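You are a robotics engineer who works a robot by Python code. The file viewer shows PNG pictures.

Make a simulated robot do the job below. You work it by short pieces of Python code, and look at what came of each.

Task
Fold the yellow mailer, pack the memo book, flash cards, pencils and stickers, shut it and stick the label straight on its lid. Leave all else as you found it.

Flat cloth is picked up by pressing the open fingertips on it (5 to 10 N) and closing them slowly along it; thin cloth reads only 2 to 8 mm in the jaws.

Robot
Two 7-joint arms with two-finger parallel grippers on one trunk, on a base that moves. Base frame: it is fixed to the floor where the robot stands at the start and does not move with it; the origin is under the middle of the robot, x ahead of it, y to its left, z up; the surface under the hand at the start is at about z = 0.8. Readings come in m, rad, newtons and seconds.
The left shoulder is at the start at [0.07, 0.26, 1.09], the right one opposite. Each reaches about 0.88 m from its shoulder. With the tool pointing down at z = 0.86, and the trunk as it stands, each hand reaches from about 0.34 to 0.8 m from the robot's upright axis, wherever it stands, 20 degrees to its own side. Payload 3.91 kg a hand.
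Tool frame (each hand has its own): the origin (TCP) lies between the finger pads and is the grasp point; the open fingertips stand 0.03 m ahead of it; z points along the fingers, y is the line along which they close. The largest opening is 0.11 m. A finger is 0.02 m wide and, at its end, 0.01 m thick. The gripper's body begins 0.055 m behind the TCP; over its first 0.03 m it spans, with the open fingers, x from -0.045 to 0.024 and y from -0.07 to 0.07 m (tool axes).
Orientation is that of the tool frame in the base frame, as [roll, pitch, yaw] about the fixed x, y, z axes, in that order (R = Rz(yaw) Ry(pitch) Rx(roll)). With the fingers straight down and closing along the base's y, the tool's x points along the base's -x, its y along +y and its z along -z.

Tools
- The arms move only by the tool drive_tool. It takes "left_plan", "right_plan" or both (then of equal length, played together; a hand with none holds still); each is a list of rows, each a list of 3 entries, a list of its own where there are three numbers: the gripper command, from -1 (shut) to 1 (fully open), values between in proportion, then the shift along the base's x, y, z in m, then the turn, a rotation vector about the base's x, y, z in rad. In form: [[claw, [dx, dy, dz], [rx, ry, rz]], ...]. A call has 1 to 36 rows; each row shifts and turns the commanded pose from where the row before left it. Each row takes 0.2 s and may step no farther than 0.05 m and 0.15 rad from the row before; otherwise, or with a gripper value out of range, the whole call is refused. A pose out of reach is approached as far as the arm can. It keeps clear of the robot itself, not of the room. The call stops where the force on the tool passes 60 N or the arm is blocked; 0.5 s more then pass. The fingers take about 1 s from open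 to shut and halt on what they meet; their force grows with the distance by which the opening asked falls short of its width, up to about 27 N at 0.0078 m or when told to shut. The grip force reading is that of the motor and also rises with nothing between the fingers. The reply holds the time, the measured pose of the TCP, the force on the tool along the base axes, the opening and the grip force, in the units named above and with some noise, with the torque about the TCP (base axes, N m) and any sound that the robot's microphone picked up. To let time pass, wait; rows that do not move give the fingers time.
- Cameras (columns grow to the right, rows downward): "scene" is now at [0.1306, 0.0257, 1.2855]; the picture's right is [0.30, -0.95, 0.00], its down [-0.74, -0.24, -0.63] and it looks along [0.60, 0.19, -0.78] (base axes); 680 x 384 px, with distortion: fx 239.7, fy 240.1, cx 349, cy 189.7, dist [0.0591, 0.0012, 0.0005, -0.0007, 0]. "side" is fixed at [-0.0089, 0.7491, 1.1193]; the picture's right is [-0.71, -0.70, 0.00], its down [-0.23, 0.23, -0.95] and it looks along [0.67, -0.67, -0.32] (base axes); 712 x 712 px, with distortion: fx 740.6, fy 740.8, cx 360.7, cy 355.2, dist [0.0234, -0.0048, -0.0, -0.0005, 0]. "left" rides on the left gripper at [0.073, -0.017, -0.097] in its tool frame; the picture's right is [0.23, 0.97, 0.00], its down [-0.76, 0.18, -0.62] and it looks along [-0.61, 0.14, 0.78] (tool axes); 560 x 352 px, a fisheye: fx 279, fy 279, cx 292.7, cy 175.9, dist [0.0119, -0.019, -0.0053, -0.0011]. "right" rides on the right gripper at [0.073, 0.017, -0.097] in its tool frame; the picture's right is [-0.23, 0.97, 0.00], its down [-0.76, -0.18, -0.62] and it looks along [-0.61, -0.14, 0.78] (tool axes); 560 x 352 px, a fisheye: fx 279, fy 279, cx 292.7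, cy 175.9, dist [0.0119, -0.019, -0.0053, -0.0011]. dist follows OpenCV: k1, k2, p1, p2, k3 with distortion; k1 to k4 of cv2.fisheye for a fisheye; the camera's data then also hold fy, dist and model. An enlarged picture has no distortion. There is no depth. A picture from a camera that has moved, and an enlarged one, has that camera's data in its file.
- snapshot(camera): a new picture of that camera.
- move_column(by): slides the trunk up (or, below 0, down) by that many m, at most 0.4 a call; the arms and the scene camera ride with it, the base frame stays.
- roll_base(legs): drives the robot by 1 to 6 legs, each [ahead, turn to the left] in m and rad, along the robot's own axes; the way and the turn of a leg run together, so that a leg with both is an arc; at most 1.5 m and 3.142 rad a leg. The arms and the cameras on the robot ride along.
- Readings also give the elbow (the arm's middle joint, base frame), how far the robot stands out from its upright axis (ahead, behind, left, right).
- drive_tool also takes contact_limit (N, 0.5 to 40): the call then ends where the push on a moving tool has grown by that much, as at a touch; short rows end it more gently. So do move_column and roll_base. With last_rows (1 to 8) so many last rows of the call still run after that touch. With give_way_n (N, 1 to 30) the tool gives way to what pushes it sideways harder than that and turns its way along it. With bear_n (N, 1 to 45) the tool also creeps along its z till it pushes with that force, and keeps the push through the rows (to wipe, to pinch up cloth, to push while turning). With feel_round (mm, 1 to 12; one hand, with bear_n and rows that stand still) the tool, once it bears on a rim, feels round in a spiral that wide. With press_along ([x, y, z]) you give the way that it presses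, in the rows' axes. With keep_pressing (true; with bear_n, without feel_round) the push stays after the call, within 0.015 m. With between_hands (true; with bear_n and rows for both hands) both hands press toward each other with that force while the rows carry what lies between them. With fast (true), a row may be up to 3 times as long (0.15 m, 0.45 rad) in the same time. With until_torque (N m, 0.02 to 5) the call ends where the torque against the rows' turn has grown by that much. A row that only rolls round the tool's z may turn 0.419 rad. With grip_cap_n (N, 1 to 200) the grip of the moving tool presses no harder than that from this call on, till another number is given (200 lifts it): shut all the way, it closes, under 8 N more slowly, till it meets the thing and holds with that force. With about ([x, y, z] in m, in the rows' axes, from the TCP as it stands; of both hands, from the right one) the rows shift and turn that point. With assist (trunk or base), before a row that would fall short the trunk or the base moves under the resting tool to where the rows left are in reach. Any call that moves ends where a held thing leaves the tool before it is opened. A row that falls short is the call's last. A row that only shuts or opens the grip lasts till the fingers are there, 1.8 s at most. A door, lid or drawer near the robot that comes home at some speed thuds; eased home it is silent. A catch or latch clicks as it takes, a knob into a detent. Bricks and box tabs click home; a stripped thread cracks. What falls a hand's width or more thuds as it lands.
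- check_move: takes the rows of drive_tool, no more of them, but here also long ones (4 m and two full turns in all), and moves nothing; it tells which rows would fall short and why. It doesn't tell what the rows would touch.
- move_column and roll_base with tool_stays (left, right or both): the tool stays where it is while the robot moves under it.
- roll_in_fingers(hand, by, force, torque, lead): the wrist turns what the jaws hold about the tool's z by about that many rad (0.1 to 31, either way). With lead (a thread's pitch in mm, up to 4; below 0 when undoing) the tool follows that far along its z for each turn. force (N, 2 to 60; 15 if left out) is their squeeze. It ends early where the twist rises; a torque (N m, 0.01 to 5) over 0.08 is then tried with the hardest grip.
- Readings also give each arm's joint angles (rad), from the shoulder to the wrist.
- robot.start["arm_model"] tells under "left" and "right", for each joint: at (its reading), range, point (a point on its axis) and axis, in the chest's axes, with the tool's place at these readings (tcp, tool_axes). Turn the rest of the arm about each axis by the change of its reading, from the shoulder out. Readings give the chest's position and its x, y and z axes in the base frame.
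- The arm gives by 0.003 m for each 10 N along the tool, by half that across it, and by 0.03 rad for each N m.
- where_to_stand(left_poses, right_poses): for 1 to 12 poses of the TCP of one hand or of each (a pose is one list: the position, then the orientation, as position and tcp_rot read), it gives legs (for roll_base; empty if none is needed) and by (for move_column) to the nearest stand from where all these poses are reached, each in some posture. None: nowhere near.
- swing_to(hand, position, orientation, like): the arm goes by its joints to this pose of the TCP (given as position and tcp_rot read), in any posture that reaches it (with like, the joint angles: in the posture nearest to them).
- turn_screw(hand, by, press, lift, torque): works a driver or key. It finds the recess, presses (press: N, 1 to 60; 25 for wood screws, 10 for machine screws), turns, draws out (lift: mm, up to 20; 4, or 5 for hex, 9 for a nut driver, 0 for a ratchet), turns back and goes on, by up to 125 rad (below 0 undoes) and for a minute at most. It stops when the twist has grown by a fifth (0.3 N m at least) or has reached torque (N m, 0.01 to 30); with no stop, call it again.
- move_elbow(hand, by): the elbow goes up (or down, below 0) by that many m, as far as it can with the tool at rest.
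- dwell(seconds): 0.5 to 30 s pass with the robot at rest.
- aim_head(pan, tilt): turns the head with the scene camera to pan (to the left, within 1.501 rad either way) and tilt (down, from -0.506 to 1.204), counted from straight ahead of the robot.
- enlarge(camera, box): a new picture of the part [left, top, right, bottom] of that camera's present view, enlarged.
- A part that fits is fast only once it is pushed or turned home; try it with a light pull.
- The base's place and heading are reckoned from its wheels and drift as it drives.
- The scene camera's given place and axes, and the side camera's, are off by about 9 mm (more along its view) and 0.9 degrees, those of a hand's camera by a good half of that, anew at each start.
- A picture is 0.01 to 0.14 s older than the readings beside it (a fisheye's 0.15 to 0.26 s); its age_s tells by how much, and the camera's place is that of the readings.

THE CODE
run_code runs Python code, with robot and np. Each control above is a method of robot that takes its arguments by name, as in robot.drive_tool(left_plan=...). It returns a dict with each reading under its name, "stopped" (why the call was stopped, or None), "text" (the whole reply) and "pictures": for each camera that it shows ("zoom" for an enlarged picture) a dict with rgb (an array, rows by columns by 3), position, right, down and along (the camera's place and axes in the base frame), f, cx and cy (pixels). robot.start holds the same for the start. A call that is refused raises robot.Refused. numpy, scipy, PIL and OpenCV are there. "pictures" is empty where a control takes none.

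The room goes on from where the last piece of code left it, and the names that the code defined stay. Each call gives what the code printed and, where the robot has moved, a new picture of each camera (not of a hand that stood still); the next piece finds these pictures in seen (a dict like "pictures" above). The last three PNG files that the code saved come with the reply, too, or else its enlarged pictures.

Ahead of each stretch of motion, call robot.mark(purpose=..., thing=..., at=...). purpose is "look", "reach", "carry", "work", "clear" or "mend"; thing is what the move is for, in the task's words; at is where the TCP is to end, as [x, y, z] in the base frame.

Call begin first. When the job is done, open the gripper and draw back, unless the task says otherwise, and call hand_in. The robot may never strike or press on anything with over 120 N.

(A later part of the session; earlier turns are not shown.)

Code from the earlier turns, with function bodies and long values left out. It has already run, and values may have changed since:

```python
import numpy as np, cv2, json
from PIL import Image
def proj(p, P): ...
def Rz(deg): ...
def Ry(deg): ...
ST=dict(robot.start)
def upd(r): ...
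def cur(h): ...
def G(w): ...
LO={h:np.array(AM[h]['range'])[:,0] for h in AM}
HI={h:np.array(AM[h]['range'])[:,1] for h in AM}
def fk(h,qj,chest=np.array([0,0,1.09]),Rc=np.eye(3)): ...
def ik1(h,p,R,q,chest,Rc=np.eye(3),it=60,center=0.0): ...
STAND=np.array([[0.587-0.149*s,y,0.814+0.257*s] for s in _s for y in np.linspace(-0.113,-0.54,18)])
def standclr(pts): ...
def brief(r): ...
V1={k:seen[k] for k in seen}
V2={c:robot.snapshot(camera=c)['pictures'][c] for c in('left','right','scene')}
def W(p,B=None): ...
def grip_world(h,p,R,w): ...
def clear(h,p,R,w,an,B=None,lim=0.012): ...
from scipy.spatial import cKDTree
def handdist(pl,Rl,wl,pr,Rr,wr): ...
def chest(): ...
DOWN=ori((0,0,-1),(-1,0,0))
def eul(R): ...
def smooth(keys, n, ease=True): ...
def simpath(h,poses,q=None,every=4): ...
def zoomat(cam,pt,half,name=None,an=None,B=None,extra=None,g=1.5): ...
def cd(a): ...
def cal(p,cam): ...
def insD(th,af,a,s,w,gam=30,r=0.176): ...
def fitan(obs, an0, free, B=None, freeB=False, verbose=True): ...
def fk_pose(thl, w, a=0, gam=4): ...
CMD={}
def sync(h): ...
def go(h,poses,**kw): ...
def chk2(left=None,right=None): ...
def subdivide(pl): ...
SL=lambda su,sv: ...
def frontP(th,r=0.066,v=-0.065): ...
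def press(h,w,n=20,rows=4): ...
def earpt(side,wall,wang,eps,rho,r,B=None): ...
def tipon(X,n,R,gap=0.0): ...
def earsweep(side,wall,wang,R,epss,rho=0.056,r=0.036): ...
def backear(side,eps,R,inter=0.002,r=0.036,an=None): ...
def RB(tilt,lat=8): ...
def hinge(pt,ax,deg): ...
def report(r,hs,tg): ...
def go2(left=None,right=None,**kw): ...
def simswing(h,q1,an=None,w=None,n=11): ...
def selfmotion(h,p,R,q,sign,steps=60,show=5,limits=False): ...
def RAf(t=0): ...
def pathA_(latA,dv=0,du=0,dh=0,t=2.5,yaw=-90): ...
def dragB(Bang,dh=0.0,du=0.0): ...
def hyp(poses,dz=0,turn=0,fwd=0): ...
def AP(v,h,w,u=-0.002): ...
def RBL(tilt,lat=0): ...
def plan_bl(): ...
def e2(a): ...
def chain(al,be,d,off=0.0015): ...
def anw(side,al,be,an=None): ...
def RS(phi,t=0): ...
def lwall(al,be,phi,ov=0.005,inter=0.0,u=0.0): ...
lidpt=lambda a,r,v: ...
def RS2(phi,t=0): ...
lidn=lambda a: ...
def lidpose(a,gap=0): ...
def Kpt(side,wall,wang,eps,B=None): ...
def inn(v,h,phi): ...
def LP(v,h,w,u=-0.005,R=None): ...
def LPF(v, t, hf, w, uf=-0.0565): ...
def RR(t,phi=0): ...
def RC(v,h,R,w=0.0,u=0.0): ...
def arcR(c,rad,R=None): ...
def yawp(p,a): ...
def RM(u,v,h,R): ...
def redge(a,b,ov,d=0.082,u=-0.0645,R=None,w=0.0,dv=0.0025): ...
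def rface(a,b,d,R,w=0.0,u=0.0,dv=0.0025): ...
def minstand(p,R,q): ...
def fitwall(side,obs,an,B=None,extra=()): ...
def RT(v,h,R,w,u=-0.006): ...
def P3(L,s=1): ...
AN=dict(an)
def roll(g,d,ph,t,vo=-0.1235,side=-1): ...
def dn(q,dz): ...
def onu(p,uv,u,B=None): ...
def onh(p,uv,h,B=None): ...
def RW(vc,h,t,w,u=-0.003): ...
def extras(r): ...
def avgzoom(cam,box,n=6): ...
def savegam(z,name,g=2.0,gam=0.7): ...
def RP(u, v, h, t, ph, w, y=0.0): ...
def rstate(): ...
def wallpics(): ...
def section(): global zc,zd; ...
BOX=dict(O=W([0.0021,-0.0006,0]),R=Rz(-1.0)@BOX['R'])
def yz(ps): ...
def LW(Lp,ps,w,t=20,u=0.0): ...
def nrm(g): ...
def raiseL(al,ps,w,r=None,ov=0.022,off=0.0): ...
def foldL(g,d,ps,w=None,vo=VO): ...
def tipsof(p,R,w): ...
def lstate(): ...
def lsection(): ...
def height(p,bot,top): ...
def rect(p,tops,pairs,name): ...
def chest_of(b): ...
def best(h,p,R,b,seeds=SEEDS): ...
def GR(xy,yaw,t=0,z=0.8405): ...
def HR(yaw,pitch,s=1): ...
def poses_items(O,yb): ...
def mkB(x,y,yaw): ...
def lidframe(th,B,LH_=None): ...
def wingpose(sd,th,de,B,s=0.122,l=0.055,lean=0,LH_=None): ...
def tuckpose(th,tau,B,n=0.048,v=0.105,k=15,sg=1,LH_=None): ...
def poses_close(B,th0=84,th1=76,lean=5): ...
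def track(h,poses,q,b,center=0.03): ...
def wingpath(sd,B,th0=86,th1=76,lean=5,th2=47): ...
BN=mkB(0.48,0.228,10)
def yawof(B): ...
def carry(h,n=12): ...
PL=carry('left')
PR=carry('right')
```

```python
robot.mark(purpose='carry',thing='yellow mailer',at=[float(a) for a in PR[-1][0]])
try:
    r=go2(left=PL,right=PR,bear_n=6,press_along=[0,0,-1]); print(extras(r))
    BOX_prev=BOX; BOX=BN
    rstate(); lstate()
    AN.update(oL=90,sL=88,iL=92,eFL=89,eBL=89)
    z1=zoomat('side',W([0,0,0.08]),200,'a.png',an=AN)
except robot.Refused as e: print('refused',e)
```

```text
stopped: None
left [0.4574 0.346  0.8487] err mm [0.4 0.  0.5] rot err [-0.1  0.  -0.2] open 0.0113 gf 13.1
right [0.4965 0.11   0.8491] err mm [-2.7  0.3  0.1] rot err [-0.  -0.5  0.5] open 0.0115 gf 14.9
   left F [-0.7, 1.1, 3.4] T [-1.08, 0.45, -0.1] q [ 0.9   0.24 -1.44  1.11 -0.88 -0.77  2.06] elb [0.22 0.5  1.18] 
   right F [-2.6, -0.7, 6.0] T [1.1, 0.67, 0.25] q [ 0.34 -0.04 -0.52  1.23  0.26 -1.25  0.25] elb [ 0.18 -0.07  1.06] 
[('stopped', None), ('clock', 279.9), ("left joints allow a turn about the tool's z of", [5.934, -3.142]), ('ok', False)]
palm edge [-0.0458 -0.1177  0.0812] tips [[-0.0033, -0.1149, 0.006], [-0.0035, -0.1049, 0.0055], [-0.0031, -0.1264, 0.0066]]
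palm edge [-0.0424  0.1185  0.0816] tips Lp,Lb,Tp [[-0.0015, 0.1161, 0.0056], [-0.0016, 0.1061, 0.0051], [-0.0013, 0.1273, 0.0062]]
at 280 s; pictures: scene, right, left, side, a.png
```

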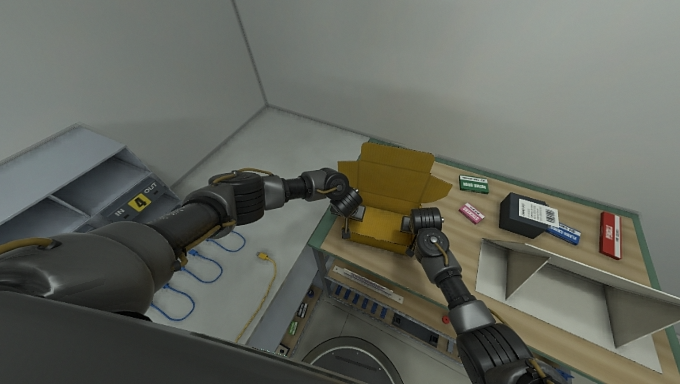

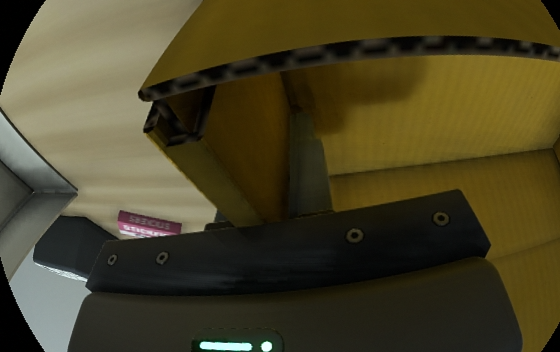

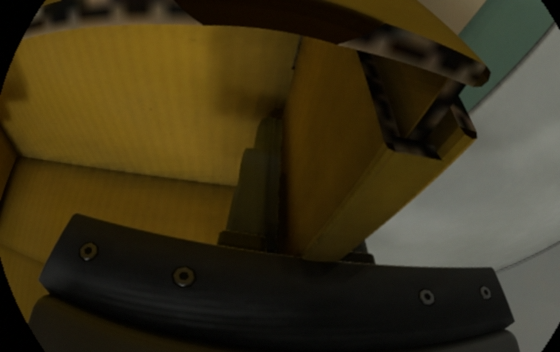

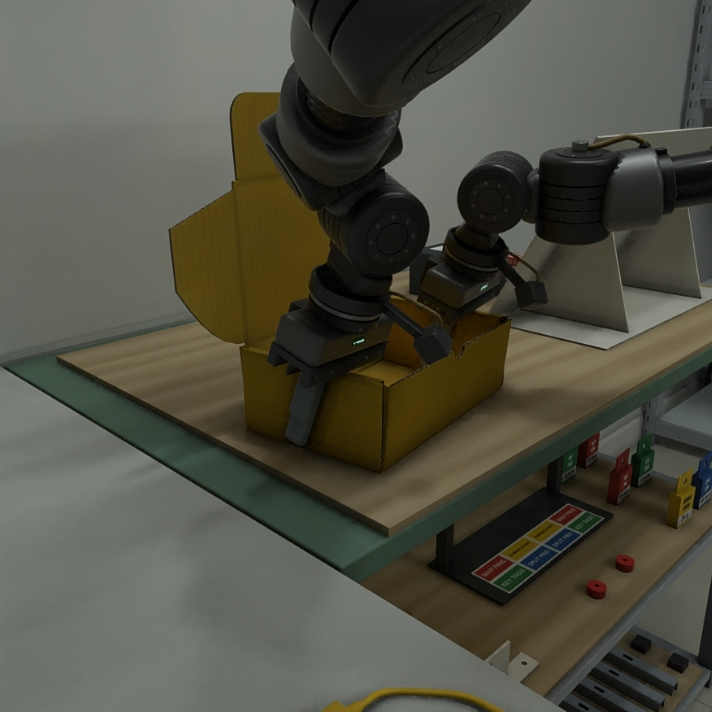

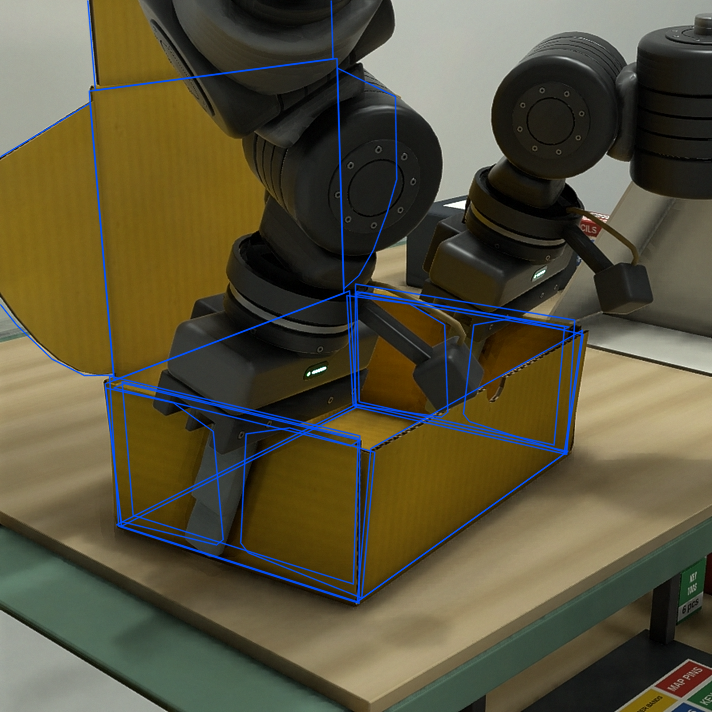

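```python
for b in [(-0.01,-0.12,0.9,1.3),(-0.01,-0.10,0.85,1.28),(-0.01,-0.15,0.95,1.28)]:
    print(b)
    for k,v in poses_items((0.485,0.228),10).items():
        o=best('right',*v,b); print('   ',k,round(o[0],2),None if o[3] is None else (o[3].round(2),o[4][3].round(2),round(o[2],3)))
```

```text
(-0.01, -0.12, 0.9, 1.3)
    memo 0.43 (array([ 0.98,  0.62,  0.15,  0.19, -0.6 , -1.21, -0.94]), array([ 0.58, -0.15,  1.15]), 0.129)
    flash 1.58 (array([ 1.17,  1.49, -2.  ,  1.25, -0.76,  0.2 ,  0.97]), array([ 0.56, -0.42,  1.26]), 0.208)
    penc 1.23 (array([-0.13,  1.59, -1.17,  1.23, -0.04, -0.01,  2.57]), array([ 0.54, -0.46,  1.28]), 0.185)
    stick 1.21 (array([ 1.29,  1.02, -1.86,  1.41, -1.03, -0.06,  1.78]), array([ 0.61, -0.25,  1.23]), 0.171)
    drop 0.98 (array([ 1.37,  0.24, -1.92,  1.15, -1.12, -0.02,  1.66]), array([0.51, 0.02, 1.21]), 0.179)
    dropP 1.17 (array([ 1.29,  0.6 , -1.81,  1.59, -0.72, -0.27,  1.58]), array([ 0.58, -0.1 ,  1.2 ]), 0.167)
    lab1 0.41 (array([-0.36,  1.25, -0.55,  0.8 ,  0.52,  1.24,  2.86]), array([ 0.5 , -0.47,  1.16]), 0.111)
    lab2 0.64 (array([-0.41,  1.25, -0.47,  0.84,  0.39,  1.24, -0.39]), array([ 0.5 , -0.47,  1.17]), 0.114)
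(-0.01, -0.1, 0.85, 1.28)
    memo 0.4 (array([ 1.03,  0.61,  0.08,  0.17, -0.7 , -1.22, -0.85]), array([ 0.58, -0.15,  1.15]), 0.119)
    flash 1.41 (array([ 1.3 ,  1.48, -2.03,  1.24, -0.86,  0.2 ,  0.9 ]), array([ 0.55, -0.42,  1.25]), 0.191)
    penc 1.35 (array([-0.09,  1.62, -1.12,  1.24, -0.12,  0.01,  2.5 ]), array([ 0.52, -0.46,  1.27]), 0.185)
    stick 1.12 (array([ 1.34,  1.01, -1.86,  1.43, -1.08, -0.06,  1.77]), array([ 0.6 , -0.26,  1.22]), 0.171)
    drop 0.91 (array([ 1.41,  0.24, -1.93,  1.22, -1.15, -0.02,  1.69]), array([0.52, 0.02, 1.21]), 0.17)
    dropP 1.06 (array([ 1.33,  0.59, -1.81,  1.64, -0.76, -0.26,  1.6 ]), array([ 0.58, -0.1 ,  1.19]), 0.156)
    lab1 0.46 (array([-0.31,  1.3 , -0.59,  0.84,  0.47,  1.26,  2.84]), array([ 0.49, -0.47,  1.16]), 0.105)
    lab2 0.58 (array([-0.35,  1.3 , -0.51,  0.87,  0.36,  1.25, -0.39]), array([ 0.49, -0.47,  1.16]), 0.108)
(-0.01, -0.15, 0.95, 1.28)
    memo 0.34 (array([ 1.02,  0.67,  0.07,  0.15, -0.76, -1.18, -0.74]), array([ 0.59, -0.16,  1.15]), 0.125)
    flash 1.48 (array([ 1.23,  1.56, -1.98,  1.34, -0.83,  0.16,  1.  ]), array([ 0.56, -0.44,  1.26]), 0.198)
    penc 0.95 (array([-0.14,  1.67, -1.25,  1.35,  0.02, -0.07,  2.67]), array([ 0.56, -0.46,  1.29]), 0.185)
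    stick 1.12 (array([ 1.33,  1.05, -1.84,  1.44, -1.07, -0.06,  1.83]), array([ 0.62, -0.26,  1.22]), 0.171)
    drop 0.91 (array([ 1.4 ,  0.25, -1.92,  1.12, -1.15,  0.02,  1.67]), array([0.51, 0.01, 1.21]), 0.166)
    dropP 1.08 (array([ 1.33,  0.61, -1.8 ,  1.58, -0.76, -0.25,  1.63]), array([ 0.58, -0.1 ,  1.19]), 0.158)
    lab1 0.25 (array([-0.66,  1.3 , -0.33,  0.97,  0.6 ,  1.12,  2.92]), array([ 0.51, -0.49,  1.17]), 0.122)
    lab2 0.54 (array([-0.33,  1.27, -0.83,  0.76,  1.09,  1.1 ,  0.18]), array([ 0.52, -0.47,  1.15]), 0.104)
at 280 s; pictures: none, as the robot has not moved
```

```python
robot.mark(purpose='work',thing='yellow mailer',at=[float(a) for a in cur('left')[0]])
rows=[[G(0.0),[0,0,0],[0,0,0]]]*3+[[G(0.026),[0,0,0],[0,0,0]]]*6
r=upd(robot.drive_tool(left_plan=rows,right_plan=rows,bear_n=36,press_along=[0,0,-1])); CMD['left']=CMD['right']=None
print(extras(r),r['left_ft_force'],r['right_ft_force'],r['left_opening'],r['right_opening']); lstate(); rstate()
z=avgzoom('left',[350,30,500,180],3); savegam(z,'a.png',2.0,0.7)
z=avgzoom('right',[100,50,250,200],3); savegam(z,'b.png',2.0,0.7)
```

```text
[('stopped', None), ('clock', 282.2), ("left joints allow a turn about the tool's z of", [5.76, -3.142])] [-0.2, 5.9, 33.0] [-1.3, -7.0, 35.6] 0.0262 0.0264
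palm edge [-0.0415  0.1181  0.0811] tips Lp,Lb,Tp [[-0.0014, 0.1096, 0.0042], [-0.0016, 0.0997, 0.0035], [-0.0011, 0.1358, 0.0059]]
palm edge [-0.0441 -0.1173  0.0811] tips [[-0.0022, -0.1088, 0.0052], [-0.0024, -0.0989, 0.0044], [-0.0016, -0.1352, 0.0072]]
at 282 s; pictures: scene, right, left, side, a.png, b.png
```

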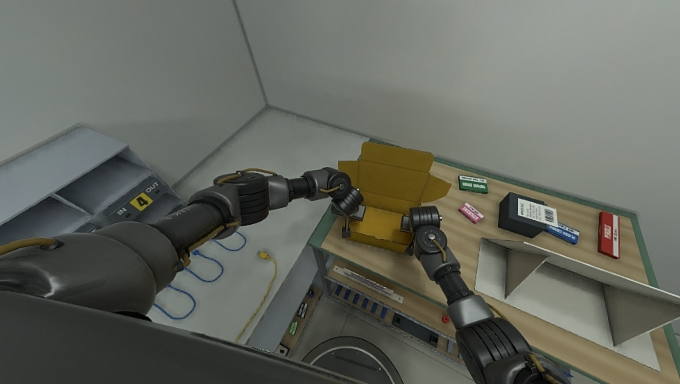

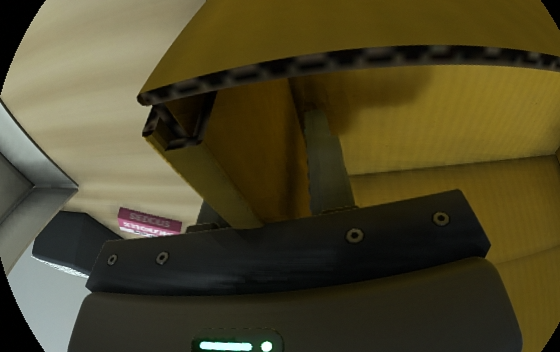

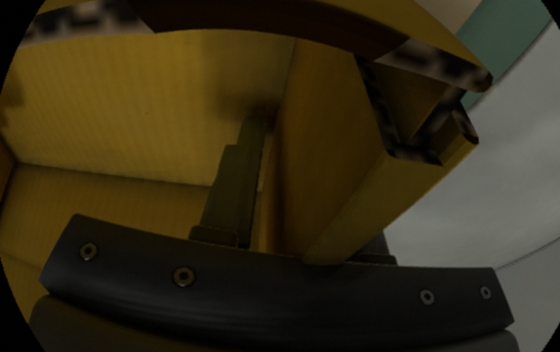

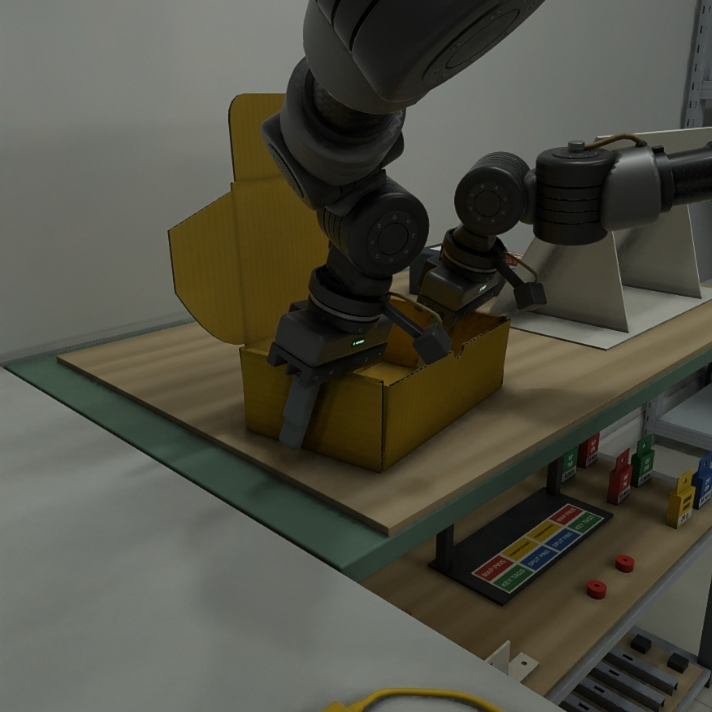

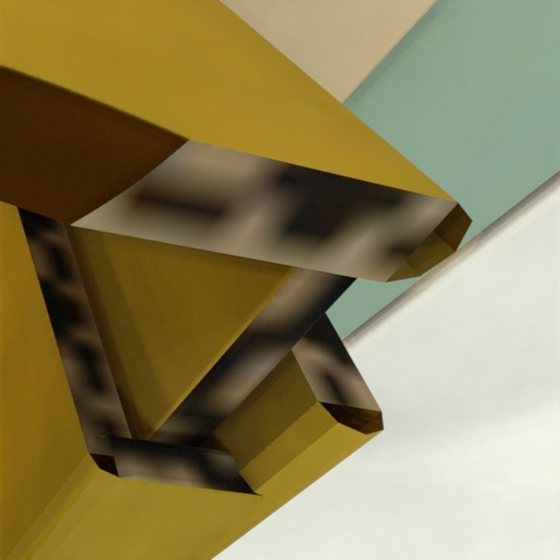

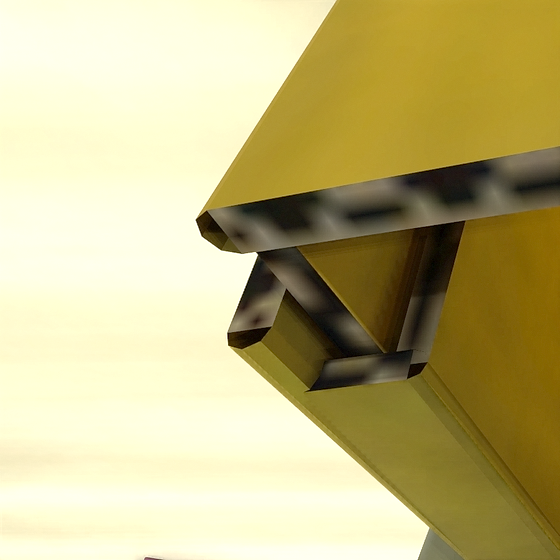

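```python
sync('left'); sync('right')
pL,RLc=cur('left'); pR,RRc=cur('right'); uu=BOX['R'][:,0]; vv=BOX['R'][:,1]; up=np.array([0,0,1.])
PL=smooth([(pL,RLc,0.026),(pL+0.05*up-0.008*uu,RLc,0.04),(pL+0.11*up-0.025*uu,RR(20,0),0.045),(np.array([0.40,0.37,1.06]),RR(20,0),0.045)],9)
PR=smooth([(pR,RRc,0.026),(pR+0.05*up-0.008*uu,RRc,0.04),(pR+0.10*up-0.02*uu,RR(21,-2),0.045),(pR+0.15*up-0.035*uu,RR(24,0),0.06)],9)
print(chk2(left=PL,right=PR)); simpath('right',PR,every=3)
robot.mark(purpose='clear',thing='yellow mailer',at=[float(a) for a in PR[-1][0]])
r=go2(left=PL,right=PR,grip_cap_n=200); print(extras(r)); CMD['left']=CMD['right']=None
z2=zoomat('scene',W([0,0,0.04]),50); savegam(z2,'a.png',1.5,0.8)
z1=zoomat('side',W([0,0,0.06]),160); savegam(z1,'b.png',1.8,0.8)
```

```text
every row is in reach
2 e 0.000 [ 0.37 -0.01 -0.59  1.36  0.31 -1.41  0.26] elb [ 0.18 -0.08  1.07] wr [0.43 0.11 1.07] stand 0.19
5 e 0.000 [ 0.36  0.05 -0.63  1.61  0.35 -1.59  0.28] elb [ 0.19 -0.1   1.07] wr [0.41 0.1  1.13] stand 0.19
8 e 0.000 [ 0.37  0.1  -0.67  1.77  0.37 -1.68  0.32] elb [ 0.19 -0.12  1.07] wr [0.39 0.09 1.17] stand 0.19
stopped: None
left [0.3998 0.3675 1.0454] err mm [ -0.2  -2.5 -14.6] rot err [ 0.7 -1.5  0.5] open 0.0445 gf 0.1
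right [0.4655 0.1036 0.9814] err mm [  1.9  -0.  -17.5] rot err [-0.8 -1.  -0.5] open 0.0601 gf 0.0
   left F [-0.6, -1.3, -0.4] T [0.02, 0.0, -0.03] q [ 1.3   0.44 -1.58  1.88 -1.47 -0.65  2.98] elb [0.25 0.57 1.31] 
   right F [0.7, 0.0, -0.2] T [0.0, -0.02, -0.02] q [ 0.36  0.13 -0.74  1.76  0.43 -1.64  0.32] elb [ 0.2  -0.13  1.06] 
[('stopped', None), ('clock', 285.3), ("left joints allow a turn about the tool's z of", [6.109, 0.0]), ('ok', True)]
at 285 s; pictures: scene, right, left, side, a.png, b.png
```

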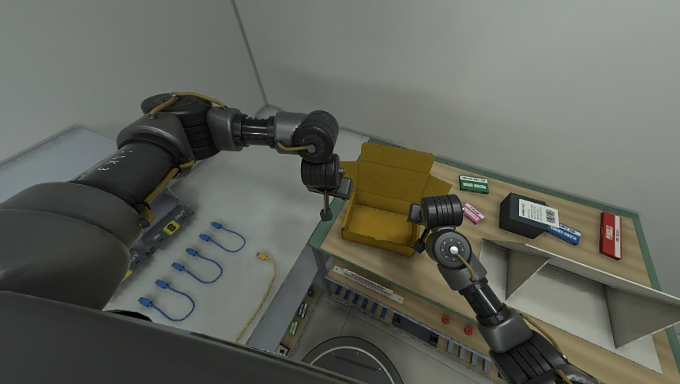

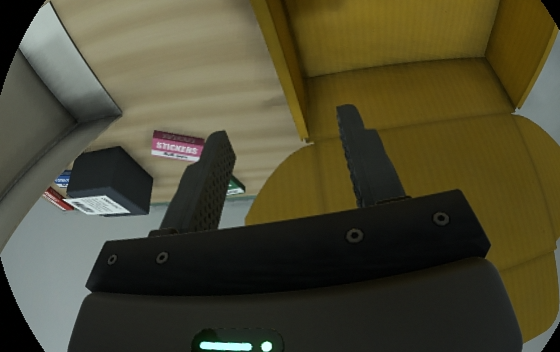

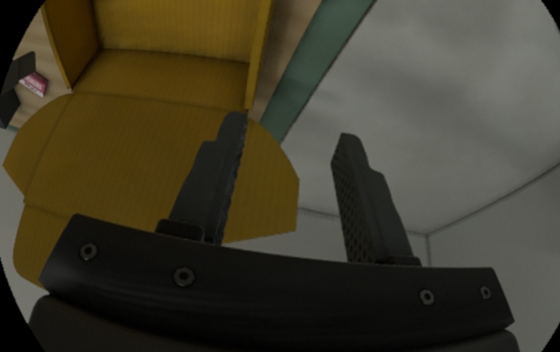

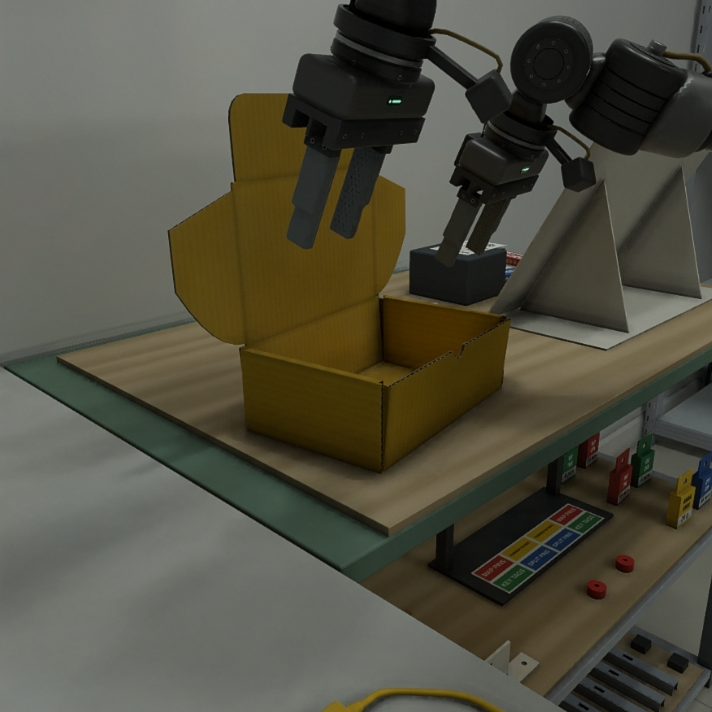

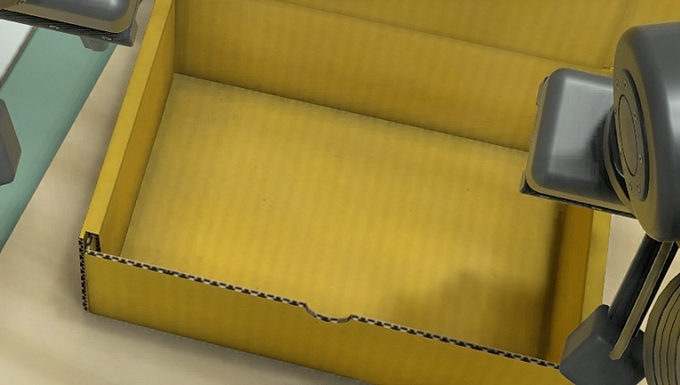

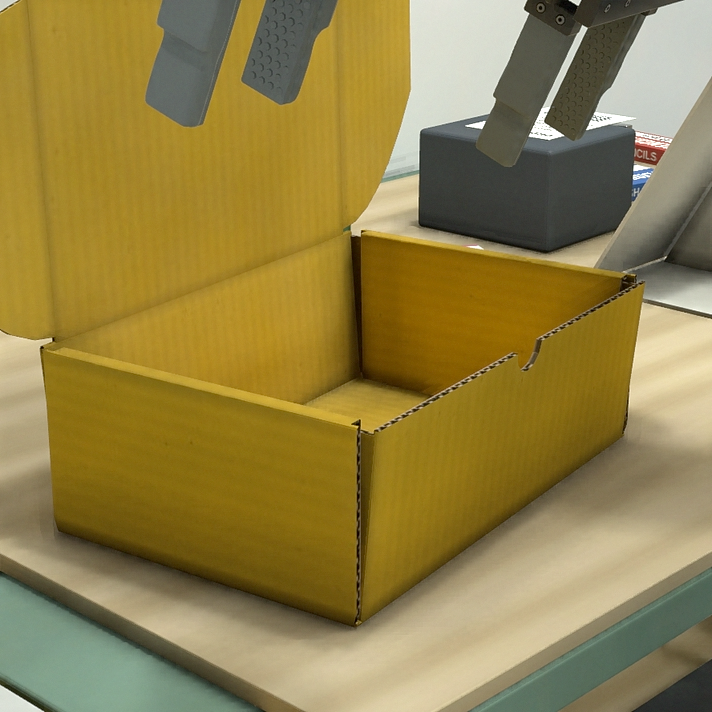

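```python
B1=(-0.012,-0.09,1.0,1.30); b0=tuple(ST['robot x, y, heading'])+(ST['chest position'][2],); print(b0)
def torobot(p,R,bf,bt):
    dR=Rz(np.degrees(bt[2]-bf[2])); cf=np.array([bf[0],bf[1],bf[3]]); ct=np.array([bt[0],bt[1],bt[3]]); return ct+dR@(p-cf),dR@R
T1=(np.array([0.42,0.14,0.98]),Rz(100)@DOWN); o=best('right',*T1,B1); qT=o[3]; print(o[:4],o[4][3])
T0=torobot(*T1,B1,b0); print(T0[0].round(3),eul(T0[1]))
simswing('right',qT,AN)
def seq(keys,n): return [(p,R) for p,R,w in smooth([(p,R,0) for p,R in keys],n)]
PI_=poses_items((0.48,0.228),10)
def upz(k,dz): return (PI_[k][0]+[0,0,dz],PI_[k][1])
via=(np.array([0.53,-0.02,1.0]),Rz(100)@DOWN)
q=qT
for nm,keys in [('to memo',[T1,via,(np.array([0.70,-0.05,0.97]),Rz(101)@DOWN),upz('memo',0.06),PI_['memo']]),
                ('memo->box',[PI_['memo'],upz('memo',0.06),(np.array([0.70,-0.05,0.97]),Rz(101)@DOWN),via,upz('drop',0.11),PI_['drop']]),
                ('to flash',[PI_['drop'],upz('drop',0.11),(np.array([0.58,-0.01,1.0]),Rz(95)@DOWN),(np.array([0.72,-0.15,0.99]),Rz(85)@DOWN),upz('flash',0.12),PI_['flash']]),
                ('flash->box',[PI_['flash'],upz('flash',0.12),(np.array([0.72,-0.15,0.99]),Rz(85)@DOWN),(np.array([0.58,-0.01,1.0]),Rz(95)@DOWN),upz('drop',0.11),PI_['drop']]),
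                ('to penc',[PI_['drop'],upz('drop',0.11),(np.array([0.58,-0.01,1.0]),Rz(95)@DOWN),(np.array([0.74,-0.18,1.0]),Rz(60)@Ry(-10)@DOWN),upz('penc',0.1),PI_['penc']])]:
    w,out=track('right',seq(keys,25),q,B1,center=0.01); q=out[-1][0]; print(nm,w,q.round(2),out[-1][1].round(2))
```

```text
(-0.0765, 0.111, 0.187, 1.4115)
(0.8020512975324681, 0.2807179541363638, 0.2517611625613317, array([ 1.7259,  0.6044, -2.0353,  2.1479, -1.1854, -0.0922,  2.3211])) [ 0.5823 -0.002   1.3369]
[ 0.387 -0.045  1.092] [-3.141592653589793, 0.0, -2.2092634015954635]
0.0 [0.465 0.104 0.982] elb [ 0.2  -0.13  1.07] stand 0.19 hand-stand 0.14 hands 0.129 {}
0.1 [0.503 0.152 1.047] elb [ 0.24 -0.14  1.09] stand 0.17 hand-stand 0.18 hands 0.093 {}
0.2 [0.512 0.2   1.105] elb [ 0.28 -0.14  1.12] stand 0.16 hand-stand 0.22 hands 0.057 {}
0.3 [0.499 0.242 1.144] elb [ 0.32 -0.15  1.15] stand 0.15 hand-stand 0.26 hands 0.028 {}
0.4 [0.471 0.268 1.161] elb [ 0.35 -0.16  1.19] stand 0.15 hand-stand 0.27 hands 0.013 {}
0.5 [0.44  0.273 1.156] elb [ 0.37 -0.18  1.23] stand 0.18 hand-stand 0.26 hands 0.002 {}
0.6 [0.414 0.252 1.135] elb [ 0.39 -0.19  1.28] stand 0.21 hand-stand 0.24 hands 0.002 {}
0.7 [0.397 0.206 1.109] elb [ 0.4  -0.2   1.32] stand 0.24 hand-stand 0.20 hands 0.045 {}
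0.8 [0.39  0.137 1.088] elb [ 0.4  -0.22  1.36] stand 0.24 hand-stand 0.16 hands 0.119 {}
0.9 [0.388 0.052 1.08 ] elb [ 0.4  -0.24  1.41] stand 0.20 hand-stand 0.11 hands 0.180 {}
1.0 [ 0.385 -0.042  1.091] elb [ 0.39 -0.26  1.45] stand 0.18 hand-stand 0.05 hands 0.251 {}
to memo [0.131 0.142 0.   ] [ 1.22  0.81 -2.16  0.38 -0.92  0.63  0.63] [ 0.6  -0.1   1.19]
memo->box [0.02  0.146 0.   ] [ 1.37  0.48 -1.94  1.45 -1.1  -0.12  1.8 ] [0.55 0.03 1.22]
to flash [0.051 0.187 0.   ] [ 1.39  1.62 -2.39  1.22 -0.6   0.3   0.96] [ 0.56 -0.38  1.28]
flash->box [0.001 0.187 0.   ] [ 1.36  0.48 -1.92  1.45 -1.11 -0.13  1.79] [0.55 0.03 1.22]
to penc [0.099 0.103 0.   ] [ 2.17  2.13 -2.41  1.01 -0.71 -0.14  1.66] [ 0.45 -0.47  1.18]
at 285 s; pictures: none, as the robot has not moved
```

```python
def swingchk(h,q1,other,n=11):
    ch,Rc=chest(); q0=np.array(ST[h+'_joint angles']); m=[9,9,9]; cl={}
    for s in np.linspace(0,1,n):
        t,Rt,pts,_=fk(h,q0+(q1-q0)*s,ch,Rc); X=np.vstack(list(grip_world(h,t,Rt,0.06).values()))
        m=[min(m[0],standclr(pts)),min(m[1],cKDTree(STAND).query(X)[0].min()),min(m[2],handdist(*other,t,Rt,0.06) if h=='right' else handdist(t,Rt,0.06,*other))]; cl.update(clear(h,t,Rt,0.06,AN,lim=0.03))
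    return np.round(m,3),cl
LPK=(np.array([0.31,0.47,1.06]),wingpose(1,90,0,BOX,lean=8)[1],0.045)
for T0 in [(np.array([0.42,0.03,1.07]),Rz(54)@DOWN),(np.array([0.42,0.06,1.07]),Rz(54)@DOWN),(np.array([0.42,0.06,1.07]),Rz(70)@DOWN)]:
    o=best('right',*T0,b0); T1=torobot(*T0,b0,B1); print(o[3].round(2),swingchk('right',o[3],LPK),T1[0].round(3))
PLp=smooth([(*cur('left'),0.045),LPK],9); print(chk2(left=PLp)); simpath('left',PLp,every=3)
```

```text
[ 1.63  0.41 -1.96  1.9  -1.21 -0.06  2.28] (array([0.147, 0.104, 0.102]), {'f-:tk': 22}) [0.388 0.215 0.959]
[ 1.63  0.33 -1.96  1.84 -1.2  -0.04  2.31] (array([0.147, 0.129, 0.083]), {'f-:tk': 23}) [0.366 0.236 0.959]
[ 1.61  0.34 -1.92  1.84 -1.23 -0.05  2.02] (array([0.147, 0.136, 0.088]), {'f-:tk': 22}) [0.366 0.236 0.959]
every row is in reach
2 e 0.000 [ 1.34  0.61 -1.64  1.98 -1.28 -0.52  2.4 ] elb [0.22 0.63 1.34] wr [0.32 0.4  1.23] 
5 e 0.000 [ 1.4   0.77 -1.69  2.01 -1.2  -0.26  1.61] elb [0.18 0.67 1.36] wr [0.31 0.47 1.24] 
8 e 0.000 [ 1.47  0.82 -1.76  1.99 -1.23 -0.11  1.12] elb [0.16 0.69 1.38] wr [0.31 0.5  1.25]
at 285 s; pictures: scene, side
```

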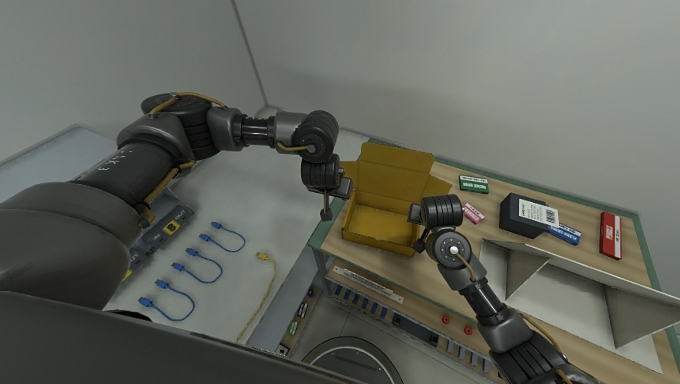

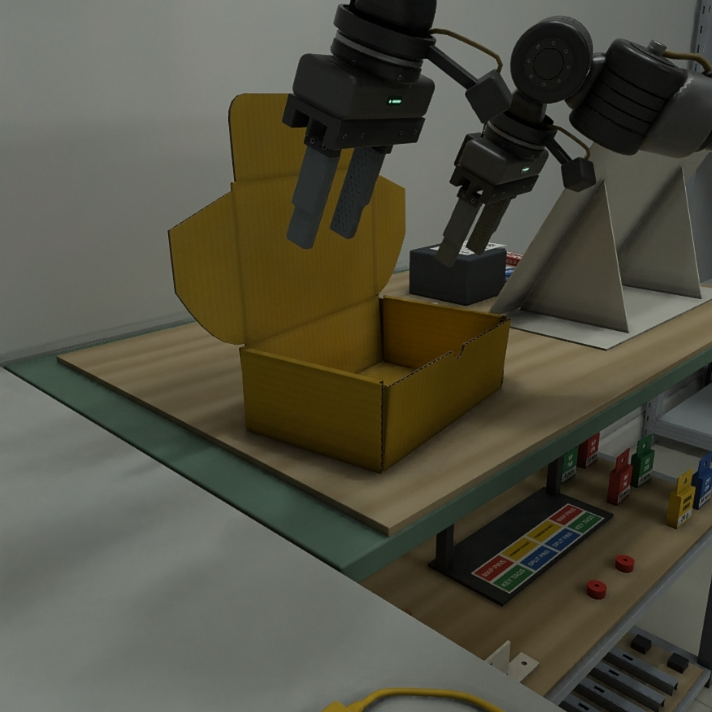

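```python
pR,RRc=cur('right')
PRp=smooth([(pR,RRc,0.06),(np.array([0.425,0.085,0.99]),RRc,0.10)],9)
print(chk2(left=PLp,right=PRp)); simpath('right',PRp,every=9)
robot.mark(purpose='clear',thing='yellow mailer',at=[float(a) for a in LPK[0]])
r=go2(left=PLp,right=PRp); print(extras(r))
T0=(np.array([0.42,0.04,1.07]),Rz(54)@DOWN); o=best('right',*T0,b0); qT=o[3]
print(qT.round(2),swingchk('right',qT,cur('left')+(0.045,)))
```

```text
every row is in reach
8 e 0.000 [ 0.33  0.23 -0.84  1.92  0.44 -1.71  0.43] elb [ 0.19 -0.17  1.06] wr [0.35 0.07 1.16] stand 0.20
stopped: None
left [0.3082 0.4711 1.0596] err mm [-1.8  1.1 -0.4] rot err [-0.  -0.1 -0.1] open 0.0445 gf 0.0
right [0.426  0.0851 0.9903] err mm [1.  0.1 0.3] rot err [ 0.  -0.2  0.2] open 0.1001 gf 0.1
   left F [-0.2, 0.0, -0.3] T [-0.03, 0.0, -0.04] q [ 1.55  0.82 -1.87  2.   -1.16 -0.09  1.13] elb [0.17 0.68 1.39] 
   right F [-0.5, 0.3, -1.2] T [0.02, 0.0, 0.04] q [ 0.34  0.24 -0.84  1.93  0.45 -1.72  0.44] elb [ 0.19 -0.17  1.06] 
[('stopped', None), ('clock', 288.9), ("left joints allow a turn about the tool's z of", [4.189, -1.92]), ('ok', True)]
[ 1.63  0.38 -1.96  1.88 -1.2  -0.05  2.29] (array([0.144, 0.108, 0.114]), {})
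at 289 s; pictures: scene, right, left, side
```

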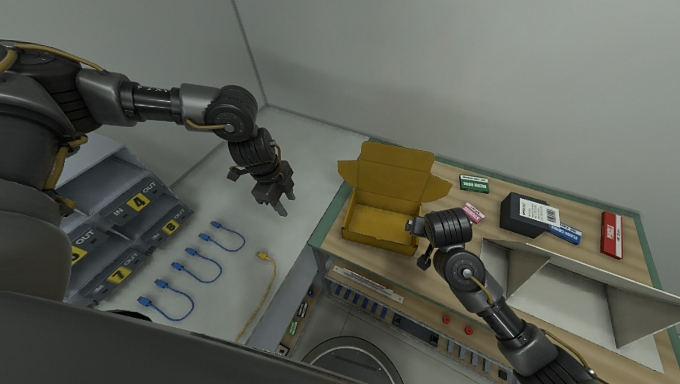

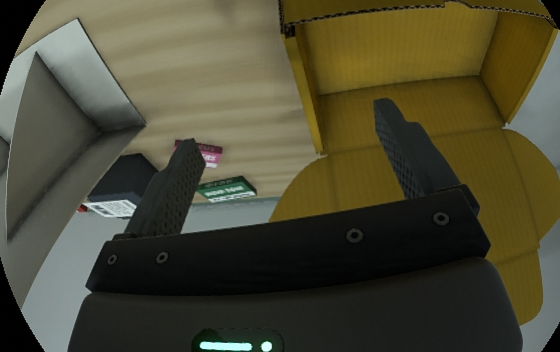

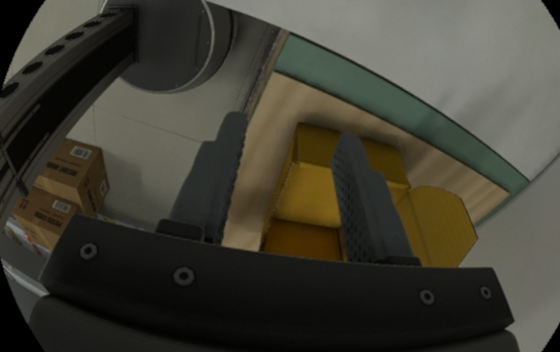

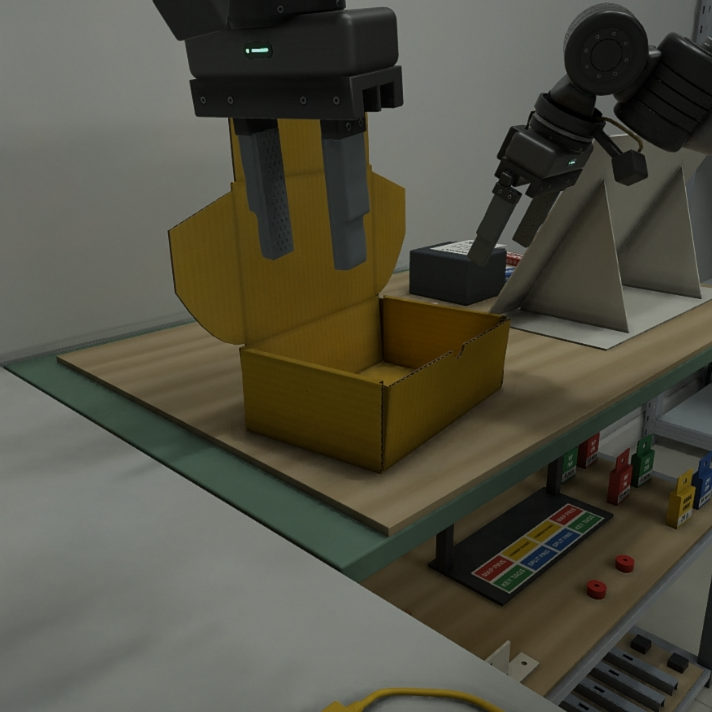

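```python
robot.mark(purpose='reach',thing='memo book',at=[0.836,-0.055,0.84])
r=upd(robot.swing_to(hand='right',position=[float(a) for a in T0[0]],orientation=[float(a) for a in eul(T0[1])],like=[float(a) for a in qT])); CMD['right']=None
brief(r); print(extras(r))
ims=[robot.start['pictures']['scene'],V1['left'],V2['left'],robot.start['pictures']['left']]
print([ (i['position'].round(2).tolist(),np.round(i['along'],2).tolist()) for i in ims])
a=np.zeros((384+352,680+560,3),np.uint8); a[:384,:680]=ims[0]['rgb']; a[:352,680:]=ims[1]['rgb']; a[384:,:560]=ims[2]['rgb']; a[384:,680:]=ims[3]['rgb']
Image.fromarray(np.clip(a*1.3,0,255).astype(np.uint8)).save('c.png')
```

```text
stopped: None
left [0.31   0.4708 1.0591] rot [3.14  0.14  1.745] F [-0.8, 0.1, -0.6] T [0.0, -0.01, 0.0] open 0.0445 gf 0.1
    q [1.538, 0.815, -1.873, 1.995, -1.154, -0.096, 1.127] elbow [0.1654, 0.6842, 1.3922]
right [0.4201 0.0398 1.0701] rot [ 3.139  0.001 -2.196] F [0.5, -0.5, -0.6] T [0.02, 0.0, 0.03] open 0.1001 gf 0.0
    q [1.637, 0.391, -1.972, 1.873, -1.19, -0.049, 2.276] elbow [0.4162, -0.1753, 1.4255]
t 292.1 base [-0.0765, 0.1111, 0.187] chest [-0.0785, 0.1111, 1.412]
[('stopped', None), ('clock', 292.1)]
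[([0.13, 0.03, 1.29], [0.6, 0.19, -0.78]), ([0.47, 0.31, 1.31], [0.61, 0.14, -0.78]), ([0.52, -0.21, 1.31], [0.47, -0.41, -0.78]), ([0.47, 0.3, 1.06], [0.61, 0.14, -0.78])]
at 292 s; pictures: scene, right, side, c.png
```

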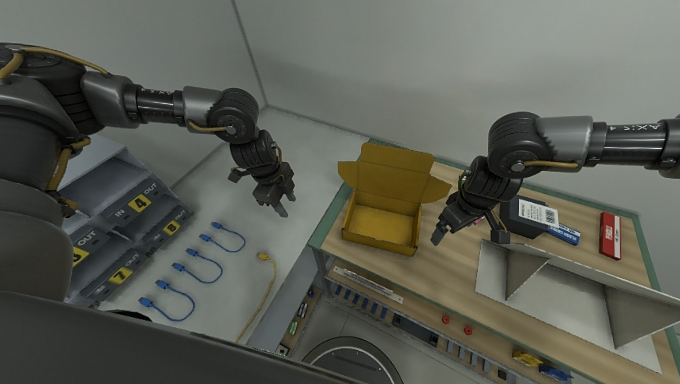

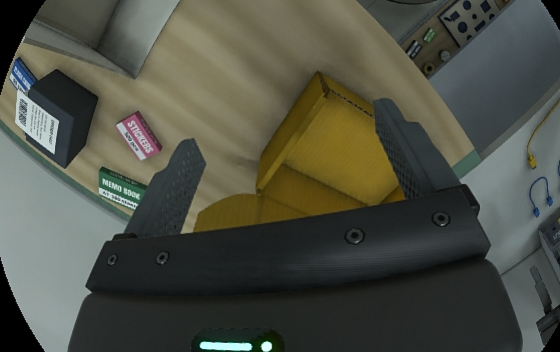

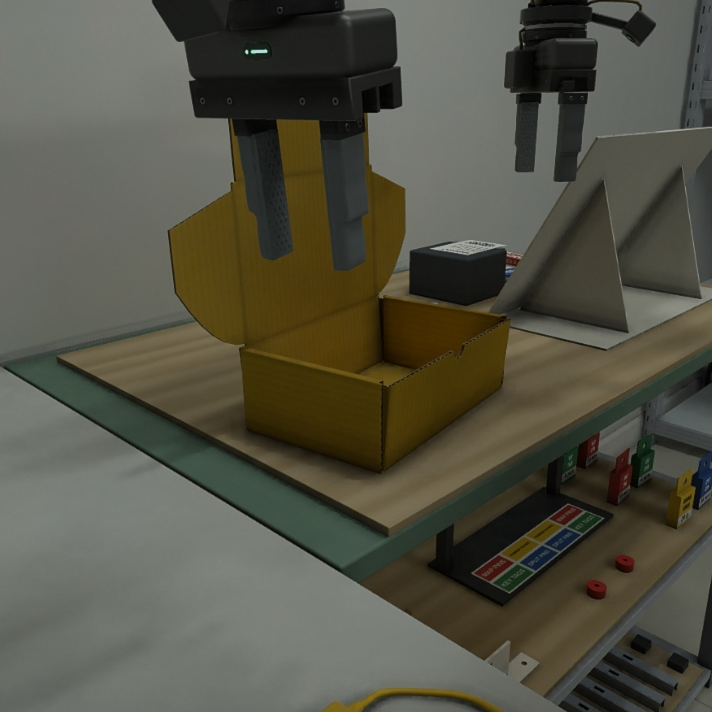

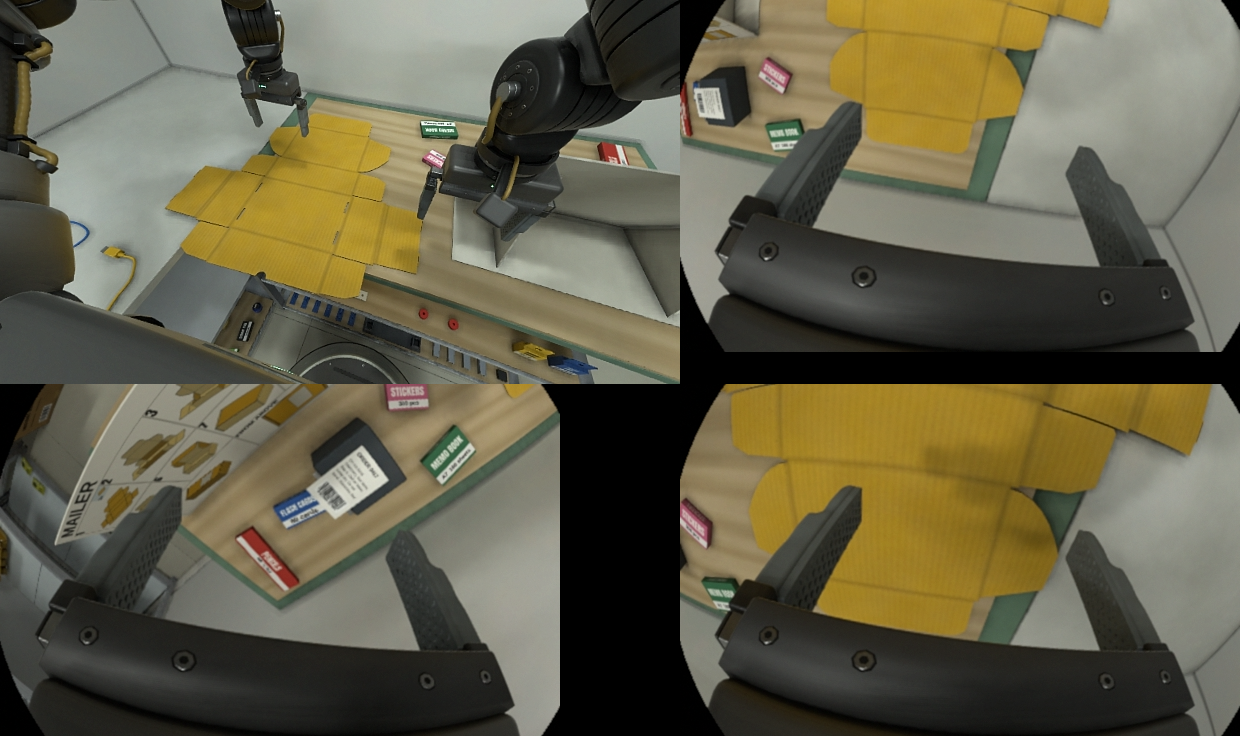

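```python
REF=dict(scene=zoomat('scene',W([0,0,0.1]),70),side=zoomat('side',W([0,0,0.1]),200))
robot.mark(purpose='look',thing='room beside the counter',at=[float(a) for a in cur('right')[0]])
r=upd(robot.aim_head(pan=1.45,tilt=0.7))
p=cal(robot.snapshot(camera='scene')['pictures']['scene'],'scene'); im=np.clip(p['rgb']*1.4,0,255).astype(np.uint8).copy()
for x in np.arange(-0.8,0.41,0.2):
    for y in (0.3,0.45,0.6,0.8):
        uv=proj(p,[[x,y,0.8]])[0]; cv2.circle(im,(int(uv[0]),int(uv[1])),2,(255,0,0),-1); cv2.putText(im,'%.1f,%.2f'%(x,y),(int(uv[0])+2,int(uv[1])-2),0,0.28,(255,255,0),1)
Image.fromarray(im).resize((1360,768)).save('a.png')
```

```text
at 294 s; pictures: scene, side, a.png
```

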